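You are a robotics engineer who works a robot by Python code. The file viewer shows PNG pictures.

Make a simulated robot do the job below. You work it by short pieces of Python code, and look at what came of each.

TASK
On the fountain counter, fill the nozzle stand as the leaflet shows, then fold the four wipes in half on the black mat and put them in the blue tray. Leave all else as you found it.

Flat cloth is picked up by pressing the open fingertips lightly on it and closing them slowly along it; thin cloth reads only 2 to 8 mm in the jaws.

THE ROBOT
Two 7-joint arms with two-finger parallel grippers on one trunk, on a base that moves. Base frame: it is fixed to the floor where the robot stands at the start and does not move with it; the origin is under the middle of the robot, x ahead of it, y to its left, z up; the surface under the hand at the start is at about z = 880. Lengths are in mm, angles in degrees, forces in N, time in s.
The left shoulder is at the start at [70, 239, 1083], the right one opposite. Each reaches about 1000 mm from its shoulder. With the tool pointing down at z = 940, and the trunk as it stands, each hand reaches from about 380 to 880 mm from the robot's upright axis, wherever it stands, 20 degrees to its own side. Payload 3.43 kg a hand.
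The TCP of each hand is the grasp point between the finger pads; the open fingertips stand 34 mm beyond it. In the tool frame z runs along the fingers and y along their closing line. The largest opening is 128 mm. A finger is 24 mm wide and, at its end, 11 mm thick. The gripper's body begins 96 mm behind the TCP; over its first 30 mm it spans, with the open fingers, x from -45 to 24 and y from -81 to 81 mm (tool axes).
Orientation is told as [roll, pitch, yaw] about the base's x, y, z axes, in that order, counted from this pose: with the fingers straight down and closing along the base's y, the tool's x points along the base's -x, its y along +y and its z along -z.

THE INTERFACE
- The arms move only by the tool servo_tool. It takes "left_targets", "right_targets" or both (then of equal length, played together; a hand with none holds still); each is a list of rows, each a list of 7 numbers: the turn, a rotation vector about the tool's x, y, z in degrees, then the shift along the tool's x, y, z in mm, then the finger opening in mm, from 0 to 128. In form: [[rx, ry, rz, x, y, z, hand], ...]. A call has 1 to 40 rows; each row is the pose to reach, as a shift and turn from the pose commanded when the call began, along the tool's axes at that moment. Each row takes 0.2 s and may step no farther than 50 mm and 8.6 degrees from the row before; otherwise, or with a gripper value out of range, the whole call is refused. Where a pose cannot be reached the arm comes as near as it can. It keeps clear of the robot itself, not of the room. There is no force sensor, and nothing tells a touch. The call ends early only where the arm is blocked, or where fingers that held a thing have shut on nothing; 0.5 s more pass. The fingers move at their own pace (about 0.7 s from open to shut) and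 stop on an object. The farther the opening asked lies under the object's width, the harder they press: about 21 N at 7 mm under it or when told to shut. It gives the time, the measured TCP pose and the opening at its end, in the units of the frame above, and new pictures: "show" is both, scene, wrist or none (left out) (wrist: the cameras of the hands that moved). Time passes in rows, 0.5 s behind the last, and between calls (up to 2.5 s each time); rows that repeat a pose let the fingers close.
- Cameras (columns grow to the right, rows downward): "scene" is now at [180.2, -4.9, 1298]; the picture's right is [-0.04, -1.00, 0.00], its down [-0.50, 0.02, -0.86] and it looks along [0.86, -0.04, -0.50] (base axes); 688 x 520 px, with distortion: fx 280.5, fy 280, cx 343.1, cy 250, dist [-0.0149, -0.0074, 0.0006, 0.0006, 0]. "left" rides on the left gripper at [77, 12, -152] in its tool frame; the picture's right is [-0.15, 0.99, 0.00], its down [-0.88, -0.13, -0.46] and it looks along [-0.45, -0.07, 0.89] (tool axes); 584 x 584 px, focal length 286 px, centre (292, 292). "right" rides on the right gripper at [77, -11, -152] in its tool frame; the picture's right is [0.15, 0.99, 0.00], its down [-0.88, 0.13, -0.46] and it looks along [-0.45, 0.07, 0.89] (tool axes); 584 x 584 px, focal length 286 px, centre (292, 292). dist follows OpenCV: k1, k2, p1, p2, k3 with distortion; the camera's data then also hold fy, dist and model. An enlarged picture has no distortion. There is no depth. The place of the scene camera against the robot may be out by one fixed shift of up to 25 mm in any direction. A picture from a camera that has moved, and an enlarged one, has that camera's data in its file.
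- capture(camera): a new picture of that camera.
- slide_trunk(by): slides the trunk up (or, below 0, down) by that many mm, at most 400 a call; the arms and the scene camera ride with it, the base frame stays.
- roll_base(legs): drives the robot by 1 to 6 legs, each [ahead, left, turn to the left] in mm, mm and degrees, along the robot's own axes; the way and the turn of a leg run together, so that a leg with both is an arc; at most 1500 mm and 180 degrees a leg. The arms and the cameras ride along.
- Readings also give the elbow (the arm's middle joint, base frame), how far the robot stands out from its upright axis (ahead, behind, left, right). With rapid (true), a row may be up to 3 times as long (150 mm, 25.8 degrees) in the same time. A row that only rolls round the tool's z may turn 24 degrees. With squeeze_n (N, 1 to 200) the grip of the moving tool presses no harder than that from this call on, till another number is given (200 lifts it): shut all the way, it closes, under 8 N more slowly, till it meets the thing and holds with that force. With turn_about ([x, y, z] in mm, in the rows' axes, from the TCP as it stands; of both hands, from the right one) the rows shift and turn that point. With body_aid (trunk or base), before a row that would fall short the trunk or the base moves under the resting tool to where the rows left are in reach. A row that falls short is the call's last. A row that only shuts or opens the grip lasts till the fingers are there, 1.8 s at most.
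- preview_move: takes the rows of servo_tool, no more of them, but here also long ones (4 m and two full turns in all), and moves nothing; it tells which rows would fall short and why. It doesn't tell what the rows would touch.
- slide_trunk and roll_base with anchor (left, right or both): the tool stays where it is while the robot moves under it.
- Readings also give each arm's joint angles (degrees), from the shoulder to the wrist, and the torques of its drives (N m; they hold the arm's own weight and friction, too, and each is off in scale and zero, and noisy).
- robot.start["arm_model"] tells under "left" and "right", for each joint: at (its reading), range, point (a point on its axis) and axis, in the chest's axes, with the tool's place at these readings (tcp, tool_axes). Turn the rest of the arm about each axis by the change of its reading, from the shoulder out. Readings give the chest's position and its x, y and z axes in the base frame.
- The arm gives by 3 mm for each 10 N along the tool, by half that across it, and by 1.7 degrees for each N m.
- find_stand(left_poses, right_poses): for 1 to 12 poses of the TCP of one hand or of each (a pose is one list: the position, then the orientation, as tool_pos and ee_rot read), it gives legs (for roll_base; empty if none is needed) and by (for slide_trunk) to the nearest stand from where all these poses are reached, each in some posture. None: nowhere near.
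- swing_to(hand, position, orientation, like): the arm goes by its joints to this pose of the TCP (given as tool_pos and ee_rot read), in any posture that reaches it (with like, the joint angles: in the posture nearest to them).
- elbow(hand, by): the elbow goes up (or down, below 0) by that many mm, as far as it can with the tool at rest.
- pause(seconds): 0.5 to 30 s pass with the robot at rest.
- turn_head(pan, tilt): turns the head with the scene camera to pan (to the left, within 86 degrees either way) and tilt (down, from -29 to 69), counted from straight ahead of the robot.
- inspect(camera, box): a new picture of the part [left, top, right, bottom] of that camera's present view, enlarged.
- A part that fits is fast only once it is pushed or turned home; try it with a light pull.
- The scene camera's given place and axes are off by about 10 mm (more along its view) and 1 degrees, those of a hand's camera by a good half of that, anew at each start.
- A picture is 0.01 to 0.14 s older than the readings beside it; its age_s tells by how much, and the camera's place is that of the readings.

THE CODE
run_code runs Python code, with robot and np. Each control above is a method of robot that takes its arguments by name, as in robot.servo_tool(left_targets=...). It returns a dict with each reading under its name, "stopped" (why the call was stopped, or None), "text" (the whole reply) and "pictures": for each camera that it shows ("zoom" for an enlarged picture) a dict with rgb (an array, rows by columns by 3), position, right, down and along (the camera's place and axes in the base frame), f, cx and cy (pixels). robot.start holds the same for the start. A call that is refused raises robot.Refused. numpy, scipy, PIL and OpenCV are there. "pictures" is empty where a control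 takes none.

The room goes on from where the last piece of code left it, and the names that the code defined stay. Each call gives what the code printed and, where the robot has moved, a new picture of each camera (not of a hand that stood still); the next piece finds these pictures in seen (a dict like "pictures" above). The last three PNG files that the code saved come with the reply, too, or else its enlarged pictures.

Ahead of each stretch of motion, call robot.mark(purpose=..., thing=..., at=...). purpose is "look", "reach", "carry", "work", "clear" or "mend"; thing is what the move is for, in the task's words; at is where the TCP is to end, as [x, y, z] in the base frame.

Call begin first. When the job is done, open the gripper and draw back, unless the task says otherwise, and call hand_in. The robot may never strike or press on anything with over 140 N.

Request:
begin()

```text
The code runs in /workdir/runs/start0.
clock: 0.0
left_tool_pos: [391.0, 206.9, 1101.9]
left_ee_rot: [0.0, 0.0, 0.0]
left_opening: 128.0
left_joint angles: [127.3, 47.3, -87.8, 127.0, 128.2, -97.6, 82.9]
left_joint torques: [15.28, -6.39, 6.11, -4.98, -0.01, -0.02, -0.08]
left_elbow: [320.0, 532.0, 1275.0]
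right_tool_pos: [681.3, -258.7, 1105.9]
right_ee_rot: [0.0, 0.0, -0.1]
right_opening: 128.0
right_joint angles: [123.4, 31.4, -109.8, 71.7, -63.1, 97.6, -142.7]
right_joint torques: [32.13, -2.97, 9.33, -4.4, 0.24, -0.21, 0.27]
right_elbow: [395.0, -436.0, 1284.0]
trunk travel left (down, up): [-563.0, 377.0]
robot x, y, heading: [2.4, 0.0, -0.2]
stands out: [740.0, 300.0, 600.0, 520.0]
chest position: [4.3, 0.2, 1082.9]
chest axes: [[1.0, 0.0, -0.0039], [0.0, 1.0, -0.0002], [0.0039, 0.0002, 1.0]]
head pan, tilt: [-2.3, 30.0]
at 0 s; pictures: scene, right, left
```

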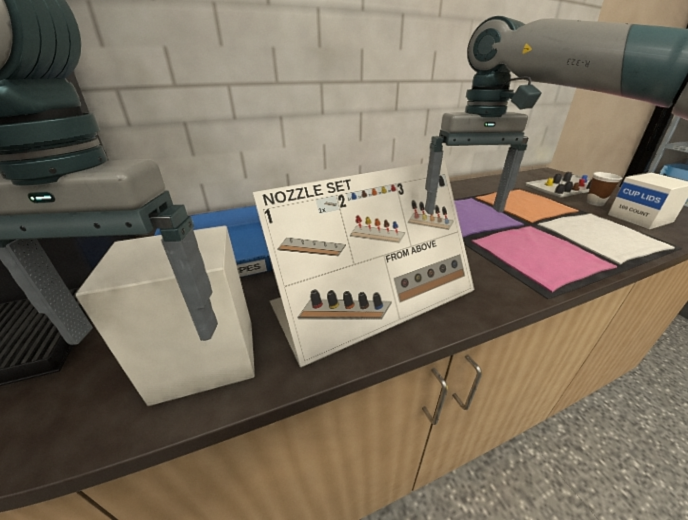

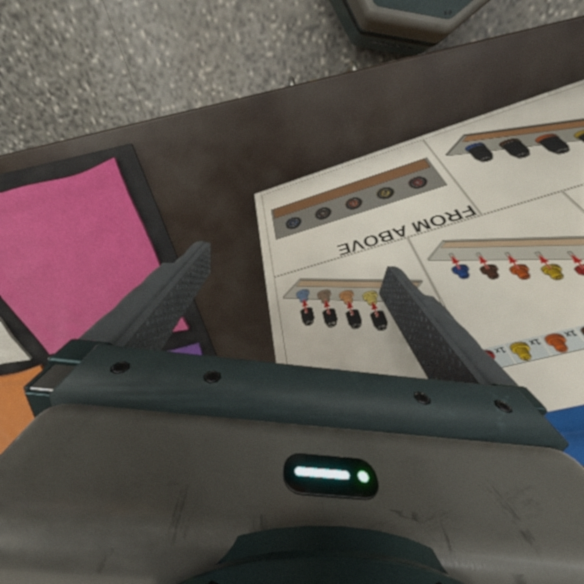

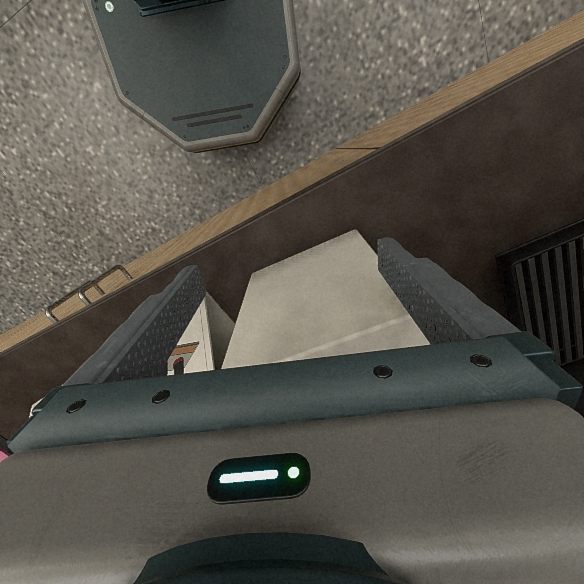

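```python
import numpy as np, cv2, json
from PIL import Image
print({k:(v if k not in('pictures','text') else '...') for k,v in robot.start.items()})
def save(p,name): Image.fromarray(p['rgb']).save(name)
r=robot.inspect(camera='scene',box=[245,150,485,370]); save(r['pictures']['zoom'],'a.png')
print({k:v for k,v in r['pictures']['zoom'].items() if k!='rgb'}, r['pictures']['zoom']['rgb'].shape)
r=robot.inspect(camera='scene',box=[500,140,688,280]); save(r['pictures']['zoom'],'b.png')
r=robot.inspect(camera='right',box=[250,90,584,420]); save(r['pictures']['zoom'],'c.png')
```

```text
{'stopped': None, 'text': '...', 'clock': 0.0, 'left_tool_pos': [391.0, 206.9, 1101.9], 'left_ee_rot': [0.0, 0.0, 0.0], 'left_opening': 128.0, 'left_joint angles': [127.3, 47.3, -87.8, 127.0, 128.2, -97.6, 82.9], 'left_joint torques': [15.28, -6.39, 6.11, -4.98, -0.01, -0.02, -0.08], 'left_elbow': [320.0, 532.0, 1275.0], 'right_tool_pos': [681.3, -258.7, 1105.9], 'right_ee_rot': [0.0, 0.0, -0.1], 'right_opening': 128.0, 'right_joint angles': [123.4, 31.4, -109.8, 71.7, -63.1, 97.6, -142.7], 'right_joint torques': [32.13, -2.97, 9.33, -4.4, 0.24, -0.21, 0.27], 'right_elbow': [395.0, -436.0, 1284.0], 'trunk travel left (down, up)': [-563.0, 377.0], 'robot x, y, heading': [2.4, 0.0, -0.2], 'stands out': [740.0, 300.0, 600.0, 520.0], 'chest position': [4.3, 0.2, 1082.9], 'chest axes': [[1.0, 0.0, -0.0039], [0.0, 1.0, -0.0002], [0.0039, 0.0002, 1.0]], 'head pan, tilt': [-2.3, 30.0], 'pictures': '...', 'arm_model': {'left': {'at': [127.32, 47.26, -87.77, 126.97, 128.17, -97.6, 82.87], 'range': [[-66.0, 170.0], [-23.0, 147.0], [-147.0, 147.0], [2.0, 144.0], [-164.0, 164.0], [-115.0, 115.0], [-172.0, 172.0]], 'point': [[65.8, 163.1, 0.6], [65.8, 239.3, 0.7], [134.9, 333.7, 53.8], [314.5, 531.8, 193.5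], [352.7, 431.7, 228.0], [380.7, 206.6, 258.5], [381.1, 206.6, 203.5]], 'axis': [[0.0, -1.0, -0.0002], [-0.6094, -0.0001, 0.7929], [-0.538, -0.7344, -0.4137], [0.6316, -0.0263, -0.7749], [-0.1224, 0.9835, -0.1331], [-0.9922, -0.1244, -0.0069], [-0.007, 0.0, 1.0]], 'slides': [False, False, False, False, False, False, False], 'tcp': [382.3, 206.6, 22.5], 'tool_axes': [[-1.0, -0.0004, -0.007], [-0.0004, 1.0, 0.0], [0.007, 0.0, -1.0]]}, 'right': {'at': [123.45, 31.37, -109.79, 71.71, -63.07, 97.64, -142.71], 'range': [[-66.0, 170.0], [-23.0, 147.0], [-147.0, 147.0], [2.0, 144.0], [-164.0, 164.0], [-115.0, 115.0], [-172.0, 172.0]], 'point': [[65.8, -163.5, 0.6], [65.8, -239.6, 0.6], [157.1, -306.5, 61.4], [389.6, -436.4, 203.0], [490.4, -396.2, 232.8], [670.9, -259.0, 264.6], [671.3, -259.0, 209.6]], 'axis': [[0.0, -1.0, -0.0002], [0.5544, 0.0001, -0.8322], [0.7106, -0.5206, 0.4733], [-0.375, 0.2889, 0.8808], [0.7883, 0.5994, 0.139], [-0.6048, 0.7964, -0.0045], [0.0076, 0.0001, -1.0]], 'slides': [False, False, False, False, False, False, False], 'tcp': [672.6, -259.0, 28.6], 'tool_axes': [[-1.0, 0.0014, -0.0076], [0.0014, 1.0, 0.0001], [0.0076, 0.0001, -1.0]]}}}
{'position': array([ 180.2,   -4.9, 1298. ]), 'right': array([-4.050e-02, -9.992e-01,  3.000e-04]), 'down': array([-0.5036,  0.0201, -0.8637]), 'along': array([ 0.863 , -0.0351, -0.504 ]), 'f': 652.2, 'cx': 292.5, 'cy': 234.6, 'age_s': 0.054} (516, 688, 3)
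at 0 s; pictures: a.png, b.png, c.png
```

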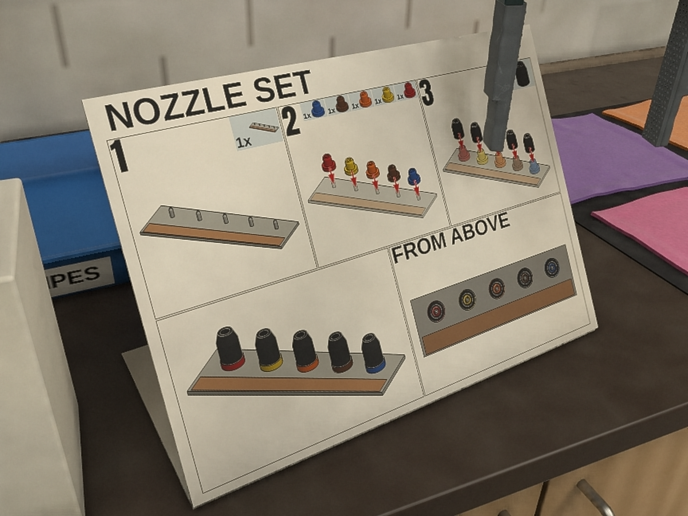

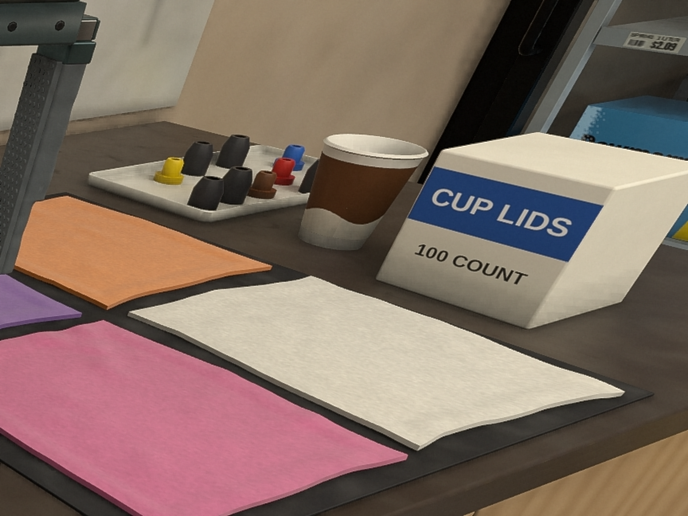

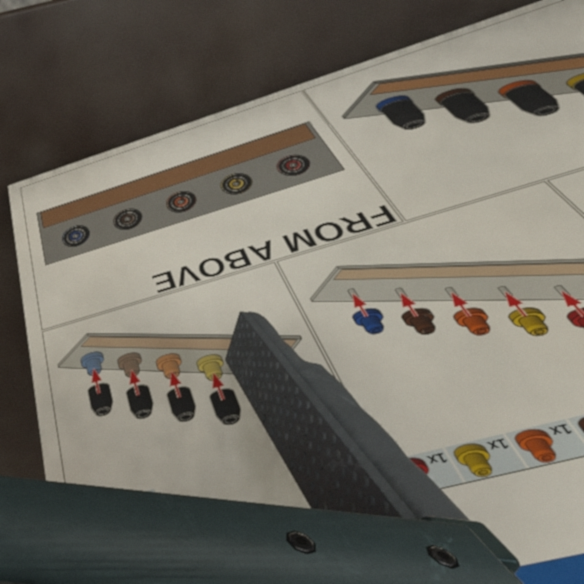

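```python
r=robot.inspect(camera='scene',box=[335,175,415,255]); save(r['pictures']['zoom'],'a.png')
r=robot.inspect(camera='scene',box=[285,265,405,345]); save(r['pictures']['zoom'],'b.png')
r=robot.inspect(camera='scene',box=[385,160,475,250]); save(r['pictures']['zoom'],'c.png')
```

```text
at 0 s; pictures: a.png, b.png, c.png
```

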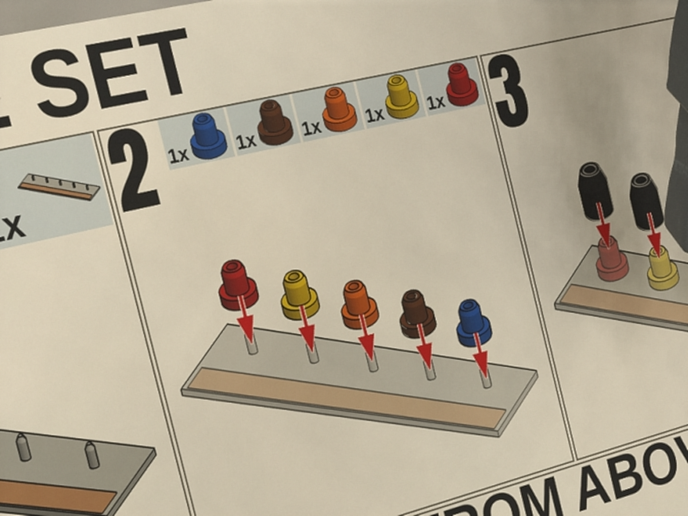

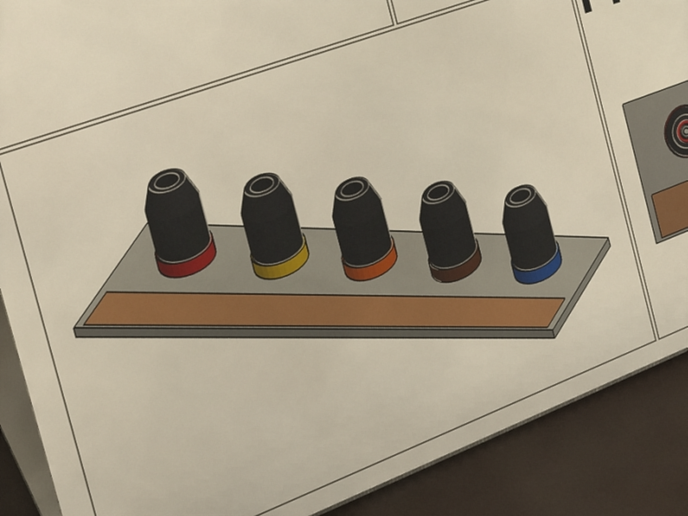

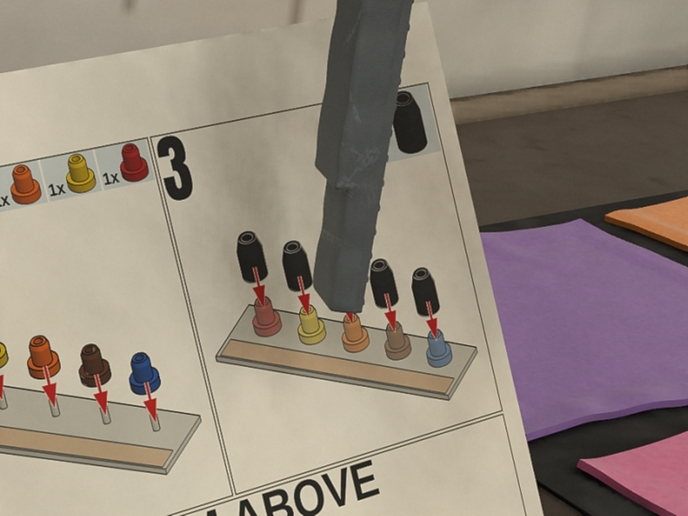

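```python
robot.mark(purpose='look',thing='nozzle stand',at=[681,-259,1106])
r=robot.turn_head(pan=-42,tilt=25); print(r['text']); S1=r['pictures']['scene']
```

```text
clock: 1.5
left_tool_pos: [391.2, 207.1, 1102.1]
left_ee_rot: [0.0, 0.1, 0.0]
left_opening: 128.0
left_joint angles: [127.3, 47.3, -87.8, 126.9, 128.2, -97.7, 82.8]
left_joint torques: [15.34, -6.32, 6.42, -4.86, 0.0, -0.01, -0.08]
left_elbow: [319.0, 532.0, 1275.0]
right_tool_pos: [681.6, -258.5, 1105.9]
right_ee_rot: [0.0, 0.1, -0.1]
right_opening: 128.0
right_joint angles: [123.4, 31.3, -109.8, 71.5, -63.0, 97.7, -142.8]
right_joint torques: [31.68, -3.24, 9.14, -3.86, 0.18, -0.13, 0.29]
right_elbow: [395.0, -436.0, 1284.0]
trunk travel left (down, up): [-563.0, 377.0]
robot x, y, heading: [2.4, 0.0, -0.2]
stands out: [740.0, 300.0, 600.0, 520.0]
chest position: [4.2, 0.2, 1082.9]
chest axes: [[1.0, 0.0, -0.0039], [0.0, 1.0, -0.0001], [0.0039, 0.0001, 1.0]]
head pan, tilt: [-42.0, 25.0]
at 1 s; pictures: scene
```

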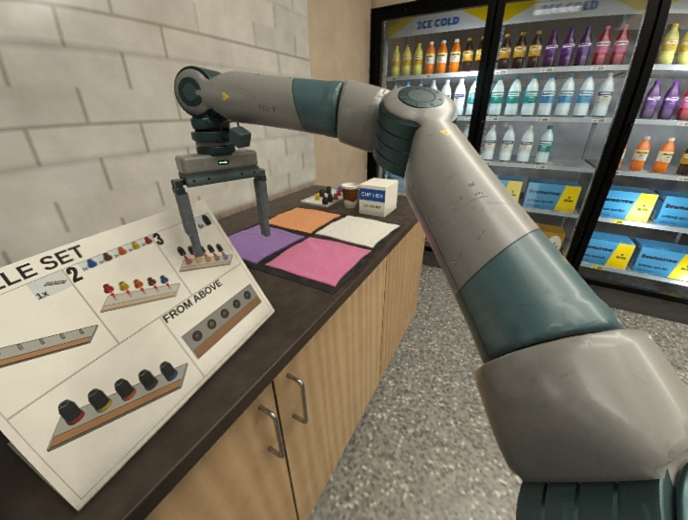

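```python
r=robot.inspect(camera='scene',box=[280,150,430,262]); save(r['pictures']['zoom'],'a.png')
S0=robot.start['pictures']['scene']
print({k:v for k,v in S1.items() if k!='rgb'})
def ray(p,u,v):
    if 'dist' in p and p.get('dist') is not None:
        K=np.array([[p['f'],0,p['cx']],[0,p.get('fy',p['f']),p['cy']],[0,0,1]])
        x,y=cv2.undistortPoints(np.array([[[u,v]]],float),K,np.array(p['dist'],float))[0,0]
    else:
        x=(u-p['cx'])/p['f']; y=(v-p['cy'])/p.get('fy',p['f'])
    d=np.array(p['along'])+x*np.array(p['right'])+y*np.array(p['down'])
    return np.array(p['position'],float), d/np.linalg.norm(d)
def onz(p,u,v,z):
    o,d=ray(p,u,v); return o+d*(z-o[2])/d[2]
def proj(p,P):
    P=np.atleast_2d(np.array(P,float))-np.array(p['position'])
    c=np.stack([P@np.array(p['right']),P@np.array(p['down']),P@np.array(p['along'])],1)
    K=np.array([[p['f'],0,p['cx']],[0,p.get('fy',p['f']),p['cy']],[0,0,1]])
    dist=np.array(p['dist'],float) if p.get('dist') is not None else np.zeros(5)
    return cv2.projectPoints(c,np.zeros(3),np.zeros(3),K,dist)[0][:,0]
np.set_printoptions(precision=1,suppress=True)
for n,(u,v) in dict(edgeL=(0,500),edgeM=(344,387),edgeR=(687,262),leafL=(301,366),leafR=(473,292),mat1=(547,298),mat2=(680,250),trayparts=(560,188),cup=(598,205),box=(645,227),napk=(148,405),napk2=(254,377)).items():
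    print(n,onz(S0,u,v,880))
for n,(u,v) in dict(edge1=(120,519),edge2=(330,310),edge3=(417,222),mat1=(330,293),mat2=(402,227),wall=(250,210),wall2=(315,187)).items():
    print(n,onz(S1,u,v,880))
```

```text
{'position': array([ 150.7,  -85.8, 1309.4]), 'right': array([-0.6688, -0.7435,  0.0027]), 'down': array([-0.3174,  0.2822, -0.9054]), 'along': array([ 0.6723, -0.6063, -0.4247]), 'f': 280.5, 'cx': 343.1, 'cy': 250.0, 'fy': 280.0, 'dist': array([-0.0149, -0.0074,  0.0006,  0.0006,  0.    ]), 'model': 'radial', 'age_s': 0.04}
edgeL [308.5 409.  880. ]
edgeM [457.6 -17.7 880. ]
edgeR [  789.5 -1018.6   880. ]
leafL [499.9  55.1 880. ]
leafR [ 687.1 -332.2  880. ]
mat1 [ 657.9 -494.5  880. ]
mat2 [  856.  -1072.4   880. ]
trayparts [ 1454.7 -1113.6   880. ]
cup [ 1229.2 -1116.6   880. ]
box [ 1017.3 -1115.9   880. ]
napk [436.9 283.8 880. ]
napk2 [481.2 131.7 880. ]
edge1 [443.1  10.2 880. ]
edge2 [ 591.6 -440.4  880. ]
edge3 [  830.6 -1155.9   880. ]
mat1 [ 649.3 -488.   880. ]
mat2 [  835.8 -1050.6   880. ]
wall [1515.7 -665.3  880. ]
wall2 [ 1726.7 -1242.7   880. ]
at 1 s; pictures: a.png
```

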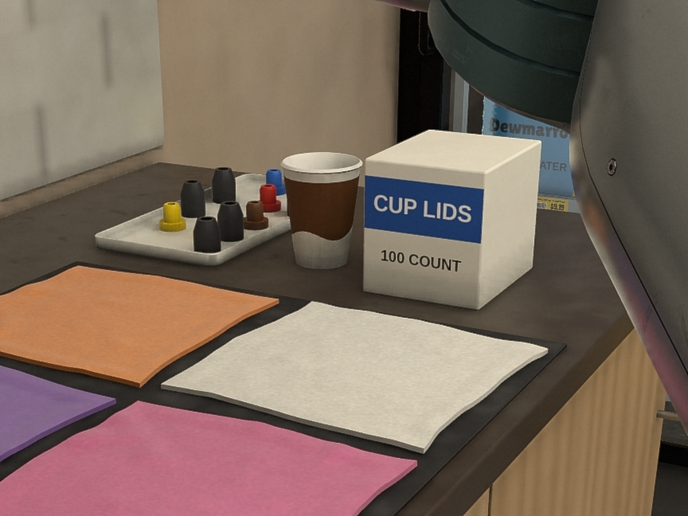

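```python
r=robot.turn_head(pan=55,tilt=25); S2=r['pictures']['scene']
```

```text
at 4 s; pictures: scene
```

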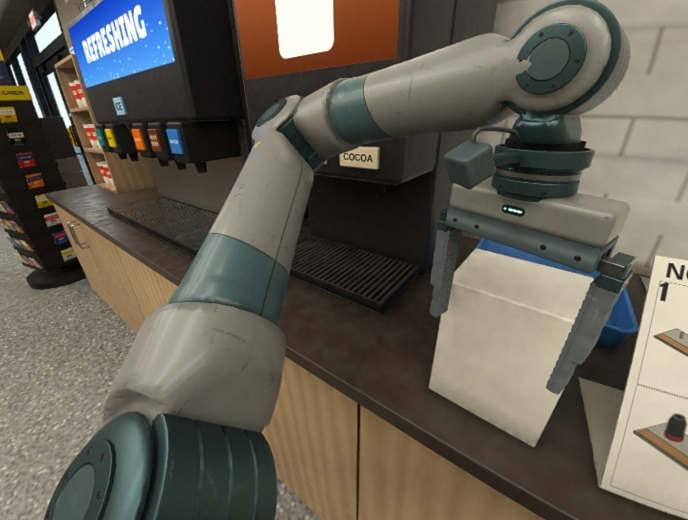

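```python
R0=robot.start['pictures']['right']; L0=robot.start['pictures']['left']
def tri(*obs):
    A=np.zeros((3,3)); b=np.zeros(3)
    for p,u,v in obs:
        o,d=ray(p,u,v); M=np.eye(3)-np.outer(d,d); A+=M; b+=M@o
    X=np.linalg.solve(A,b)
    res=[np.linalg.norm(np.cross(X-ray(p,u,v)[0],ray(p,u,v)[1])) for p,u,v in obs]
    return X,np.array(res)
TH=np.radians(18.4); nn=np.array([np.cos(TH),np.sin(TH),0]); ee=np.array([np.sin(TH),-np.cos(TH),0])
def ne(P): return np.array([P@nn,P@ee,P[2]])
print('leaf BR',tri((S0,473,292),(R0,254,193),(S1,274,312)))
print('mat corner',tri((S0,547,298),(R0,132,145),(S1,330,293)))
print('pink corner',tri((S0,553,291),(R0,115,157),(S1,334,286)))
print('napk top',tri((S0,76,293),(L0,357,229),(S2,449,281)))
print('napk top2',tri((S0,222,272),(L0,252,273),(S2,590,330)))
print('leaf TL',tri((S0,253,191),(S2,656,256)))
print('leaf TR',tri((S0,447,155),(S1,203,196)))
for n,(u,v) in dict(fr1=(600,305),fr2=(687,315),fr3=(440,268),cab=(410,320),cab2=(320,500)).items(): print(n,ne(onz(S1,u,v,0)))
for n,(u,v) in dict(b1=(190,150),b2=(260,138),b3=(298,75),b4=(115,90)).items(): print(n,onz(L0,u,v,200),onz(L0,u,v,300))
for n,(u,v) in dict(b1=(365,50),b2=(425,52)).items(): print(n,onz(R0,u,v,200))
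print(tri((L0,190,150),(R0,372,36)),tri((L0,258,137),(R0,428,38)))
for n,(u,v) in dict(e1=(0,356),e2=(583,48),e3=(300,198)).items(): print(n,ne(onz(L0,u,v,880)))
for n,(u,v) in dict(e1=(0,156),e2=(583,17)).items(): print(n,ne(onz(R0,u,v,880)))
```

```text
leaf BR (array([ 656.1, -314. ,  902.2]), array([2.7, 7. , 8.5]))
mat corner (array([ 622.9, -455.7,  906.4]), array([ 5.1, 12.2,  8.7]))
pink corner (array([ 636.3, -476.3,  912. ]), array([ 6.4, 15.5, 11.8]))
napk top (array([ 357.9,  233.1, 1152.5]), array([23.4, 15.3, 13.5]))
napk top2 (array([ 403.2,  145. , 1127.3]), array([40.1, 56.3, 20.5]))
leaf TL (array([ 660.5,  133.3, 1143.5]), array([2.5, 2.5]))
leaf TR (array([ 801.4, -258.8, 1163.8]), array([6.6, 6.6]))
fr1 [-766.6 2681.2    0. ]
fr2 [-1356.1  2853.9     0. ]
fr3 [ 475.2 2668.7    0. ]
cab [ 490.1 1766.1    0. ]
cab2 [459.8 561.8   0. ]
b1 [ 275.5 -115.1  200. ] [279.1 -83.4 300. ]
b2 [275.  120.2 200. ] [278.7 129.6 300. ]
b3 [129.1 264.8 200. ] [146.6 260.4 300. ]
b4 [  84.4 -290.7  200. ] [ 106.1 -242.3  300. ]
b1 [327.  -95.8 200. ]
b2 [306.1  78.1 200. ]
(array([289.9, -96.6, 234.5]), array([15., 15.])) (array([260.9, 102.6, 130.6]), array([8.9, 8.9]))
e1 [425. 462. 880.]
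e2 [ 421.1 -415.2  880. ]
e3 [423.1 -91.8 880. ]
e1 [436.6 791.3 880. ]
e2 [425.  141.3 880. ]
at 4 s; pictures: none, as the robot has not moved
```

```python
def brief(r):
    print('t',r['clock'],'stopped',r['stopped'])
    for s in('left','right'): print(' ',s,r[s+'_tool_pos'],r[s+'_ee_rot'],r[s+'_opening'],'J',r[s+'_joint angles'],'elb',r[s+'_elbow'])
    print('  base',r['robot x, y, heading'],'chest',r['chest position'],'out',r['stands out'],'head',r['head pan, tilt'])
robot.mark(purpose='reach',thing='nozzle stand',at=[1200,-1450,1300])
r=robot.slide_trunk(by=190); brief(r)
r=robot.turn_head(pan=0,tilt=42)
r=robot.roll_base(legs=[[40,-250,18.6]]); brief(r); print(r['text'][:300]); S3=r['pictures']['scene']
```

```text
t 6.5 stopped None
  left [391.4, 206.8, 1291.0] [0.0, 0.1, 0.0] 128.0 J [127.2, 47.3, -87.8, 127.1, 128.2, -97.6, 83.0] elb [320.0, 532.0, 1465.0]
  right [682.1, -259.1, 1294.6] [0.0, 0.1, -0.1] 128.0 J [123.3, 31.5, -109.7, 71.8, -63.1, 97.7, -142.7] elb [395.0, -437.0, 1474.0]
  base [2.4, 0.0, -0.2] chest [5.3, 0.2, 1272.9] out [740.0, 300.0, 600.0, 520.0] head [55.1, 25.0]
t 10.5 stopped None
  left [384.0, 84.2, 1291.9] [0.0, 0.1, 18.8] 128.0 J [127.3, 47.3, -87.7, 127.0, 128.2, -97.6, 82.9] elb [211.0, 370.0, 1465.0]
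  right [808.7, -263.0, 1295.3] [0.0, 0.1, 18.7] 128.0 J [123.4, 31.4, -109.7, 71.8, -63.1, 97.7, -142.6] elb [594.0, -523.0, 1474.0]
  base [79.6, -236.5, 18.6] chest [84.6, -235.9, 1272.9] out [740.0, 300.0, 600.0, 520.0] head [0.1, 42.0]
clock: 10.5
left_tool_pos: [384.0, 84.2, 1291.9]
left_ee_rot: [0.0, 0.1, 18.8]
left_opening: 128.0
left_joint angles: [127.3, 47.3, -87.7, 127.0, 128.2, -97.6, 82.9]
left_joint torques: [15.29, -6.39, 6.07, -4.66, 0.12, -0.09, -0.04]
left_elbow: [211.0, 370.0, 1465.0]
right_tool_pos: [808.7, -263.0,
at 10 s; pictures: scene, right, left
```

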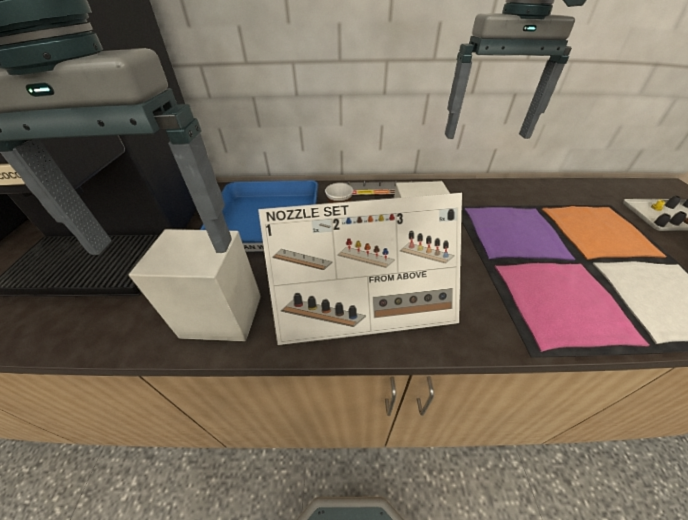

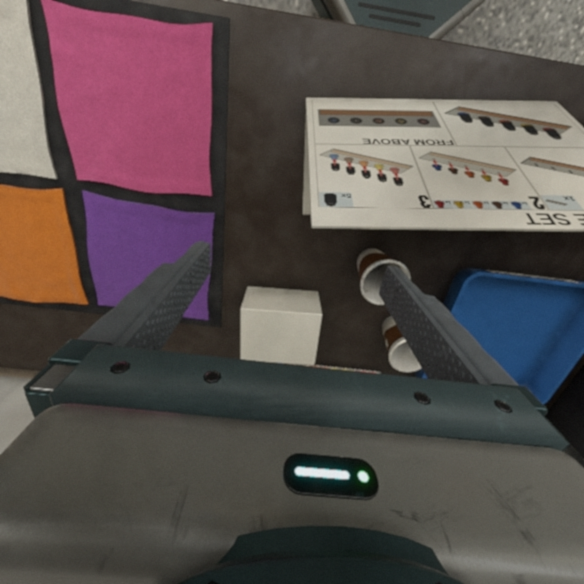

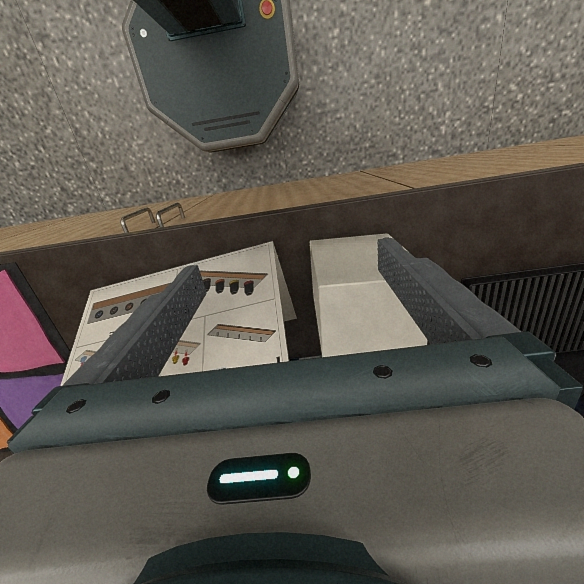

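```python
R3=seen['right']; L3=seen['left']
r=robot.inspect(camera='scene',box=[310,160,460,230]); save(r['pictures']['zoom'],'a.png')
r=robot.inspect(camera='scene',box=[190,160,340,270]); save(r['pictures']['zoom'],'b.png'); Ztray=r['pictures']['zoom']
r=robot.inspect(camera='right',box=[230,230,584,430]); save(r['pictures']['zoom'],'c.png')
print('mat corner',tri((S3,531,356),(R3,230,18),(S0,547,298),(R0,132,145)))
print('pink corner',tri((S3,540,350),(R3,214,23),(S0,553,291),(R0,115,157)))
print('purple corner',tri((S3,466,208),(R3,208,319)))
print('leaf BR',tri((S3,459,323),(R3,305,97),(S0,473,292),(R0,254,193)))
print('leaf TR',tri((S3,463,193),(R3,311,228),(S0,447,155)))
print('leaf TL',tri((S3,259,209),(S0,253,191)))
```

```text
mat corner (array([ 628.7, -454.8,  906.9]), array([ 8.7,  5.6,  7.2, 10.7]))
pink corner (array([ 643.8, -472.4,  913.5]), array([ 8.2,  7.5, 10.4, 11.6]))
purple corner (array([1093.3, -310.5,  953.2]), array([3.4, 3.4]))
leaf BR (array([ 662.9, -312.5,  905. ]), array([7.2, 3.9, 4.5, 6.9]))
leaf TR (array([ 791. , -251.5, 1170.2]), array([3.5, 2.7, 2.6]))
leaf TL (array([ 623. ,  122.5, 1153.1]), array([0.1, 0.1]))
at 10 s; pictures: a.png, b.png, c.png
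```

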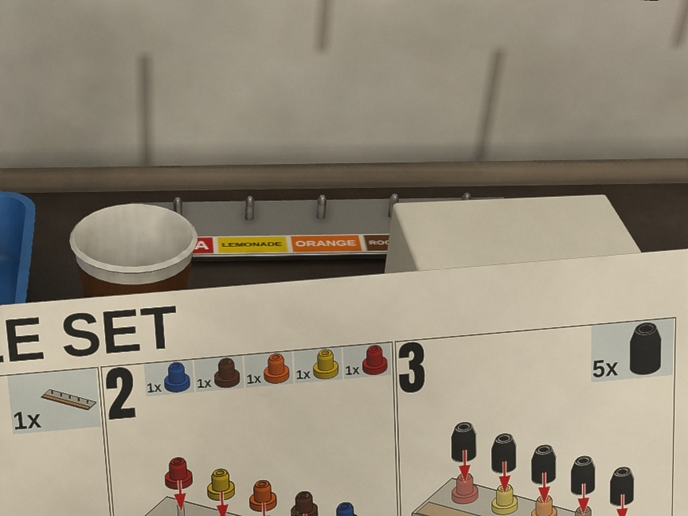

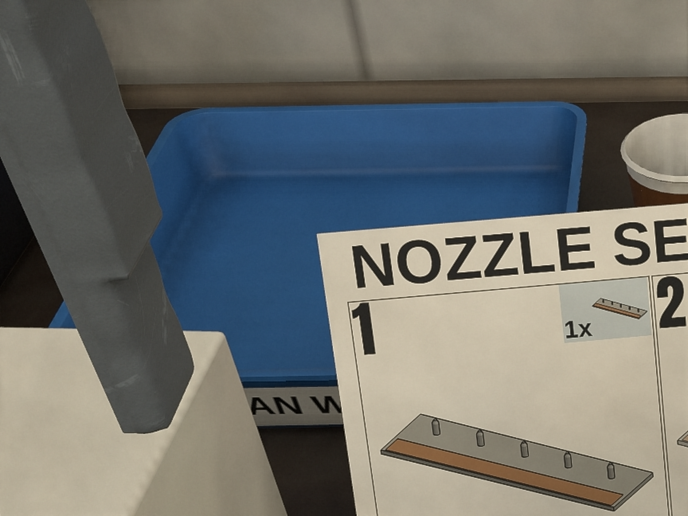

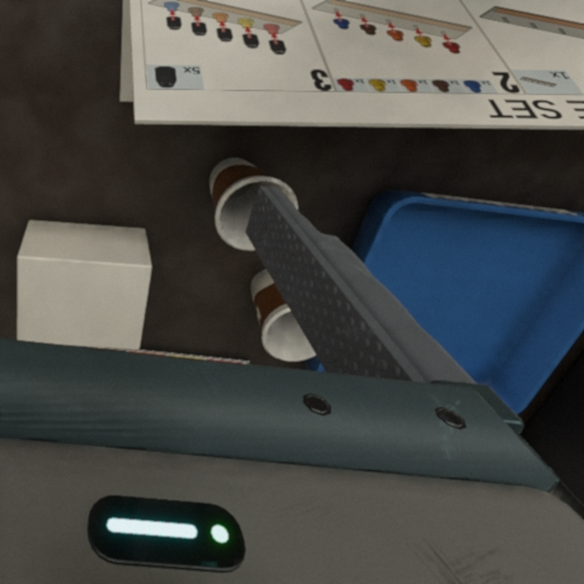

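```python
TH=np.radians(18.6); nn=np.array([np.cos(TH),np.sin(TH),0]); ee=np.array([np.sin(TH),-np.cos(TH),0])
r=robot.inspect(camera='scene',box=[345,170,405,210]); save(r['pictures']['zoom'],'a.png'); Zst=r['pictures']['zoom']
r=robot.inspect(camera='scene',box=[600,170,688,250]); save(r['pictures']['zoom'],'b.png'); Zp=r['pictures']['zoom']
for z in (880,900):
    print('z',z)
    for n,(u,v) in dict(edge1=(0,364),edge2=(344,368),edge3=(687,357),wall=(420,181),stand=(372,195),matFL=(531,356),matBL=(462,206),matBR=(628,206),ptray=(625,201),ptray2=(660,228),trayBR=(318,190),napk=(178,339),napk2=(246,341),leafL=(277,344)).items(): print(' ',n,ne(onz(S3,u,v,z)))
    for n,(u,v) in dict(matFL=(230,18),matBL=(221,324),box1=(247,287),box2=(318,290),cup1=(370,258),cup2=(393,325),trayFR=(462,270),stand=(378,372),edge=(240,0),edge2=(583,68),leafback=(303,214)).items(): print('  R',n,ne(onz(R3,u,v,z)))
    for n,(u,v) in dict(edge=(0,251),edge2=(583,168),napk=(310,240),mat=(15,264)).items(): print('  L',n,ne(onz(L3,u,v,z)))
print('robot',ne(np.array([79.6,-236.5,0])))
```

```text
z 880
  edge1 [ 431.7 -514.2  880. ]
  edge2 [438.9 250.4 880. ]
  edge3 [ 455. 1023.  880.]
  wall [1248.4  571.9  880. ]
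  stand [1134.   359.6  880. ]
  matFL [465.4 661.1 880. ]
  matBL [1057.7  691.4  880. ]
  matBR [1067.4 1341.5  880. ]
  ptray [1103.  1356.3  880. ]
  ptray2 [ 930.4 1357.2  880. ]
  trayBR [1171.9  143.8  880. ]
  napk [ 503.7 -132.5  880. ]
  napk2 [500.3  26.5 880. ]
  leafL [493.4  98.8 880. ]
  R matFL [448.8 634.7 880. ]
  R matBL [998.5 627.7 880. ]
  R box1 [892.4 574.6 880. ]
  R box2 [876.6 418.3 880. ]
  R cup1 [786.6 324.5 880. ]
  R cup2 [941.5 225.2 880. ]
  R trayFR [783.9 121.8 880. ]
  R stand [1087.7  219.1  880. ]
  R edge [426.7 621.2 880. ]
  R edge2 [425.2  75.2 880. ]
  R leafback [717.6 478.8 880. ]
  L edge [417.8 652.6 880. ]
  L edge2 [ 423.2 -487.9  880. ]
  L napk [485.8  18.1 880. ]
  L mat [448.7 638.5 880. ]
z 900
  edge1 [ 422.7 -488.   900. ]
  edge2 [429.6 250.4 900. ]
  edge3 [445.2 996.5 900. ]
  wall [1211.3  560.8  900. ]
  stand [1100.9  355.9  900. ]
  matFL [455.2 647.  900. ]
  matBL [1027.2  676.3  900. ]
  matBR [1036.6 1304.1  900. ]
  ptray [1071.  1318.4  900. ]
  ptray2 [ 904.3 1319.3  900. ]
  trayBR [1137.5  147.4  900. ]
  napk [ 492.3 -119.4  900. ]
  napk2 [489.   34.2 900. ]
  leafL [482.3 104.  900. ]
  R matFL [454.3 630.6 900. ]
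  R matBL [984.6 623.9 900. ]
  R box1 [882.3 572.7 900. ]
  R box2 [867.  421.9 900. ]
  R cup1 [780.2 331.4 900. ]
  R cup2 [929.6 235.5 900. ]
  R trayFR [777.6 135.8 900. ]
  R stand [1070.7  229.6  900. ]
  R edge [432.9 617.6 900. ]
  R edge2 [431.5  90.9 900. ]
  R leafback [713.6 480.2 900. ]
  L edge [414.1 630.5 900. ]
  L edge2 [ 419.3 -469.5  900. ]
  L napk [479.7  18.5 900. ]
  L mat [443.9 617.  900. ]
robot [  0.  249.5   0. ]
at 10 s; pictures: a.png, b.png
```

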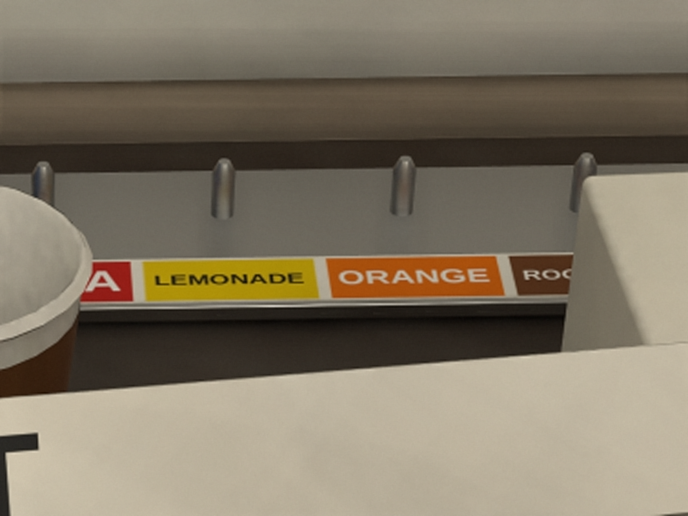

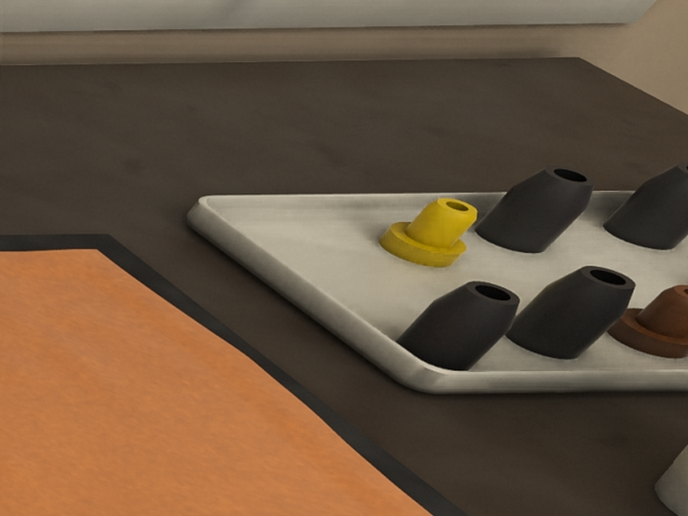

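```python
from scipy.spatial.transform import Rotation as Ro
from scipy.optimize import least_squares
R00=np.diag([-1.,1,-1])
def rpy2R(a): return Ro.from_euler('xyz',a,degrees=True).as_matrix()@R00
def R2rpy(R): return Ro.from_matrix(R@R00.T).as_euler('xyz',degrees=True)
def W(n,e,z): return nn*n+ee*e+np.array([0,0,z])
AM=robot.start['arm_model']
def fk(side,q):
    m=AM[side]; R=np.eye(3); t=np.zeros(3); pts=[]
    for i in range(7):
        p=np.array(m['point'][i]); a=np.array(m['axis'][i]); a=a/np.linalg.norm(a)
        pts.append(R@p+t)
        Ri=Ro.from_rotvec(a*np.radians(q[i]-m['at'][i])).as_matrix()
        t=t+R@(p-Ri@p); R=R@Ri
    return R@np.array(m['tcp'])+t, R@np.array(m['tool_axes']).T, np.array(pts)
def chestT(n,e,h,z):
    Rc=Ro.from_euler('z',np.degrees(TH)+h,degrees=True).as_matrix()
    return W(n,e,z)+Rc@np.array([4,0,0]),Rc
def ik(side,P,R,ch,q0,wq=0.02):
    c,Rc=ch; Pl=Rc.T@(P-c); Rl=Rc.T@R
    rg=np.array(AM[side]['range'])
    def f(q):
        p,r,_=fk(side,q); return np.r_[p-Pl,5*np.degrees(Ro.from_matrix(Rl.T@r).as_rotvec()),wq*(q-q0)]
    s=least_squares(f,np.clip(q0,rg[:,0]+3,rg[:,1]-3),bounds=(rg[:,0]+2,rg[:,1]-2))
    pts=fk(side,s.x)[2]@Rc.T+c
    return s.x,np.linalg.norm(s.fun[:6]),pts
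def toolR(az,tilt,flip=True):
    # fingers lean by tilt toward azimuth az (deg, left of counter normal); flip: camera on the far/upper side
    R=Ro.from_euler('z',180 if flip else 0,degrees=True).as_matrix()@R00
    return Ro.from_euler('z',np.degrees(TH)+az,degrees=True).as_matrix()@Ro.from_euler('y',-tilt,degrees=True).as_matrix()@R
print(toolR(0,30).T@nn, toolR(0,30)[2])
for u,v in [(300,447),(100,444),(600,440)]: print(ne(onz(S3,u,v,0)),ne(onz(S3,u,v,100)))
for u,v in [(43,165),(223,160),(403,157),(586,154)]: print(ne(onz(Zst,u,v,900+30)),ne(onz(Zst,u,v,880+30)))
print('base front',[ne(onz(S3,u,v,z)) for u,v in [(314,500),(386,500)] for z in (150,250)], tri((S3,314,500),(L3,260,143)),tri((S3,386,500),(L3,205,150)))
q0=np.array([123,31,-110,72,-63,97,80.])
for h in (45,60):
  for tilt in (15,20,25,30,35):
    for zc in (1273,1330):
        ch=chestT(140,280,h,zc)
        q,err,pts=ik('right',W(1130,250,945),toolR(0,tilt),ch,q0)
        print(h,tilt,zc,round(err,1),q,'sh',ne(pts[1]),'el',ne(pts[3]),'wr',ne(pts[5]))
```

```text
[ 0.9 -0.   0.5] [ 0.5 -0.  -0.9]
[488.8  58.    0. ] [467.   71.1 100. ]
[ 479.5 -844.2    0. ] [ 458.2 -769.4  100. ]
[ 503.7 1409.1    0. ] [ 480.8 1329.9  100. ]
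[1147.3  267.5  930. ] [1184.   268.1  910. ]
[1150.9  328.3  930. ] [1187.7  331.3  910. ]
[1153.1  389.3  930. ] [1190.1  394.5  910. ]
[1155.4  451.5  930. ] [1192.4  459.   910. ]
base front [array([295.2, 145.1, 150. ]), array([285.6, 153.1, 250. ]), array([296.2, 400.1, 150. ]), array([286.6, 388.7, 250. ])] (array([319. , -50.1, 219. ]), array([2.6, 2.6])) (array([ 396.4, -280.5,  138.2]), array([14.3, 14.3]))
45 15 1273 0.0 [  91.9   50.5 -119.8   45.   -78.4   59.6   39.7] sh [ 358.8  400.1 1273.6] el [ 788.1  412.9 1268.1] wr [1068.8  250.  1173. ]
45 15 1330 0.0 [  84.9   48.  -118.3   39.5  -76.1   55.3   37.3] sh [ 358.8  400.1 1330.6] el [ 786.3  395.4 1288.8] wr [1068.8  250.  1173. ]
45 20 1273 0.0 [  94.3   53.1 -122.9   53.1  -85.    54.3   48. ] sh [ 358.8  400.1 1273.6] el [ 787.1  432.6 1277.9] wr [1049.2  250.  1166.8]
45 20 1330 0.0 [  87.5   50.7 -122.1   48.5  -83.2   49.4   46.8] sh [ 358.8  400.1 1330.6] el [ 787.1  415.9 1301.5] wr [1049.2  250.  1166.8]
45 25 1273 0.0 [  96.2   54.9 -125.6   59.7  -92.9   50.1   56.7] sh [ 358.8  400.1 1273.6] el [ 785.7  447.  1284.5] wr [1030.2  250.  1158.9]
45 25 1330 0.0 [  89.5   52.5 -125.6   55.4  -91.7   44.6   56.8] sh [ 358.8  400.1 1330.6] el [ 786.9  429.5 1310.4] wr [1030.2  250.  1158.9]
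45 30 1273 0.0 [  97.2   56.3 -127.3   65.2 -102.2   47.3   65.9] sh [ 358.8  400.1 1273.6] el [ 784.2  458.4 1287.5] wr [1011.9  250.  1149.4]
45 30 1330 0.0 [  90.7   53.8 -127.7   60.9 -102.1   41.6   67.6] sh [ 358.8  400.1 1330.6] el [ 786.2  439.8 1314.9] wr [1011.9  250.  1149.4]
45 35 1273 0.0 [  97.1   57.7 -127.5   69.7 -112.8   46.1   75.2] sh [ 358.8  400.1 1273.6] el [ 782.7  468.4 1285.9] wr [ 994.6  250.  1138.3]
45 35 1330 0.0 [  90.4   55.1 -127.5   65.4 -114.3   40.8   78.5] sh [ 358.8  400.1 1330.6] el [ 785.1  449.7 1313.3] wr [ 994.6  250.  1138.3]
60 15 1273 0.0 [ 101.2   75.6 -126.8   59.   -84.7   58.6   44.3] sh [ 382.4  339.3 1273.6] el [ 802.6  428.6 1280.5] wr [1068.9  250.  1173. ]
60 15 1330 0.0 [  91.8   72.7 -126.4   55.   -79.4   51.1   43. ] sh [ 382.4  339.3 1330.6] el [ 806.3  407.7 1316.4] wr [1068.9  250.  1173. ]
60 20 1273 0.0 [ 103.5   78.  -128.4   65.3  -93.    55.3   51.7] sh [ 382.4  339.3 1273.6] el [ 798.4  446.1 1281. ] wr [1049.2  250.  1166.8]
60 20 1330 0.0 [  94.8   74.8 -129.5   61.5  -88.5   46.8   51.8] sh [ 382.4  339.3 1330.6] el [ 803.6  423.3 1321.7] wr [1049.2  250.  1166.8]
60 25 1273 0.0 [ 104.7   80.  -129.1   70.7 -102.    52.9   59.2] sh [ 382.4  339.3 1273.6] el [ 794.5  460.6 1279.1] wr [1030.2  250.  1158.9]
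60 25 1330 0.0 [  96.6   76.5 -131.4   66.9  -98.8   43.8   61.4] sh [ 382.4  339.3 1330.6] el [ 800.9  436.1 1323.7] wr [1030.2  250.  1158.9]
60 30 1273 0.0 [ 104.8   81.7 -129.2   75.3 -111.2   51.2   66.9] sh [ 382.4  339.3 1273.6] el [ 790.8  472.4 1276. ] wr [1012.   250.  1149.4]
60 30 1330 0.0 [  96.8   77.9 -131.9   71.5 -110.    42.2   71.5] sh [ 382.4  339.3 1330.6] el [ 798.3  446.6 1322.8] wr [1012.   250.  1149.4]
60 35 1273 0.0 [ 104.    83.1 -129.1   79.3 -120.6   50.1   74.7] sh [ 382.4  339.3 1273.6] el [ 787.8  481.5 1272.5] wr [ 994.6  250.  1138.3]
60 35 1330 0.0 [  95.7   79.1 -131.3   75.3 -121.6   41.7   81.6] sh [ 382.4  339.3 1330.6] el [ 796.   454.8 1320. ] wr [ 994.6  250.  1138.3]
at 10 s; pictures: none, as the robot has not moved
```

```python
ST={}
def upd(r):
    ST.clear(); ST.update({k:v for k,v in r.items() if k not in('pictures','text')}); return r
def leg_to(n,e,h,cur=None):
    x,y,hd=cur if cur is not None else ST['robot x, y, heading']
    T=W(n,e,0)[:2]; d=T-np.array([x,y]); dth=np.degrees(TH)+h-hd
    a=np.radians(hd+dth/2); Rm=np.array([[np.cos(a),np.sin(a)],[-np.sin(a),np.cos(a)]])
    v=Rm@d/np.sinc(np.radians(dth)/2/np.pi)
    return [float(v[0]),float(v[1]),float(dth)]
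ST['robot x, y, heading']=[79.6,-236.5,18.6]
def base_ne():
    x,y,h=ST['robot x, y, heading']; p=ne(np.array([x,y,0])); return np.array([p[0],p[1],h-np.degrees(TH)])
lg=leg_to(125,1200,45); print(lg)
robot.mark(purpose='reach',thing='red diffuser',at=list(W(1000,1450,1100)))
upd(robot.turn_head(pan=-50,tilt=40))
r=upd(robot.roll_base(legs=[lg])); brief(r); print(base_ne()); S4=r['pictures']['scene']
```

```text
[-254.74680359439492, -950.1800580463607, 45.0]
t 17.7 stopped None
  left [497.6, -658.3, 1292.1] [0.0, 0.1, 63.9] 128.0 J [127.3, 47.3, -87.7, 127.0, 128.2, -97.6, 82.9] elb [174.0, -579.0, 1465.0]
  right [1043.4, -602.3, 1296.1] [0.0, 0.0, 63.8] 128.0 J [123.4, 31.4, -109.7, 71.8, -63.1, 97.7, -142.6] elb [1077.0, -938.0, 1474.0]
  base [511.7, -1098.8, 64.1] chest [513.4, -1096.0, 1273.0] out [740.0, 300.0, 600.0, 520.0] head [-50.1, 40.0]
[ 134.5 1204.6   45.5]
at 18 s; pictures: scene, right, left
```

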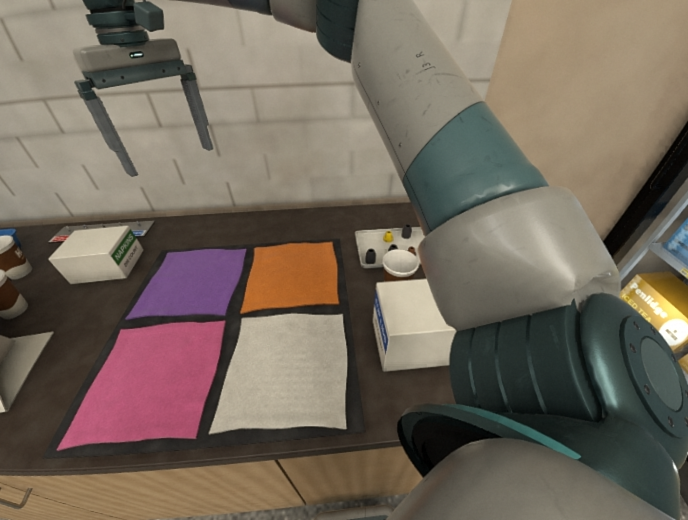

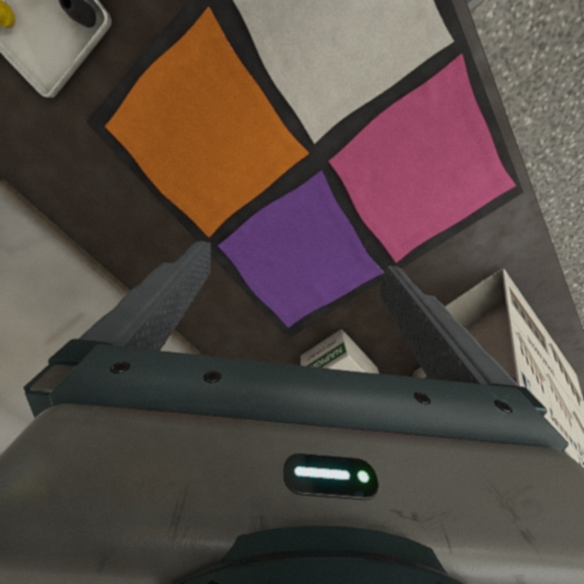

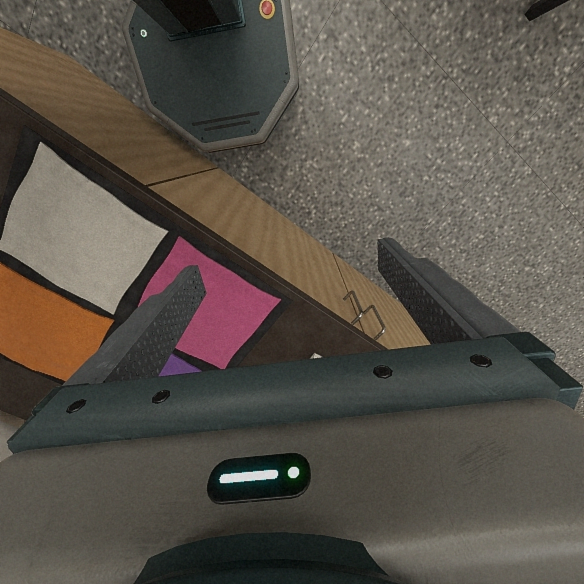

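```python
R4=seen['right']; L4=seen['left']
r=robot.inspect(camera='left',box=[100,40,260,200]); save(r['pictures']['zoom'],'a.png')
r=robot.inspect(camera='scene',box=[345,215,445,290]); save(r['pictures']['zoom'],'b.png'); Zp4=r['pictures']['zoom']
r=robot.inspect(camera='scene',box=[0,200,170,330]); save(r['pictures']['zoom'],'c.png'); Zs4=r['pictures']['zoom']
```

```text
at 18 s; pictures: a.png, b.png, c.png
```

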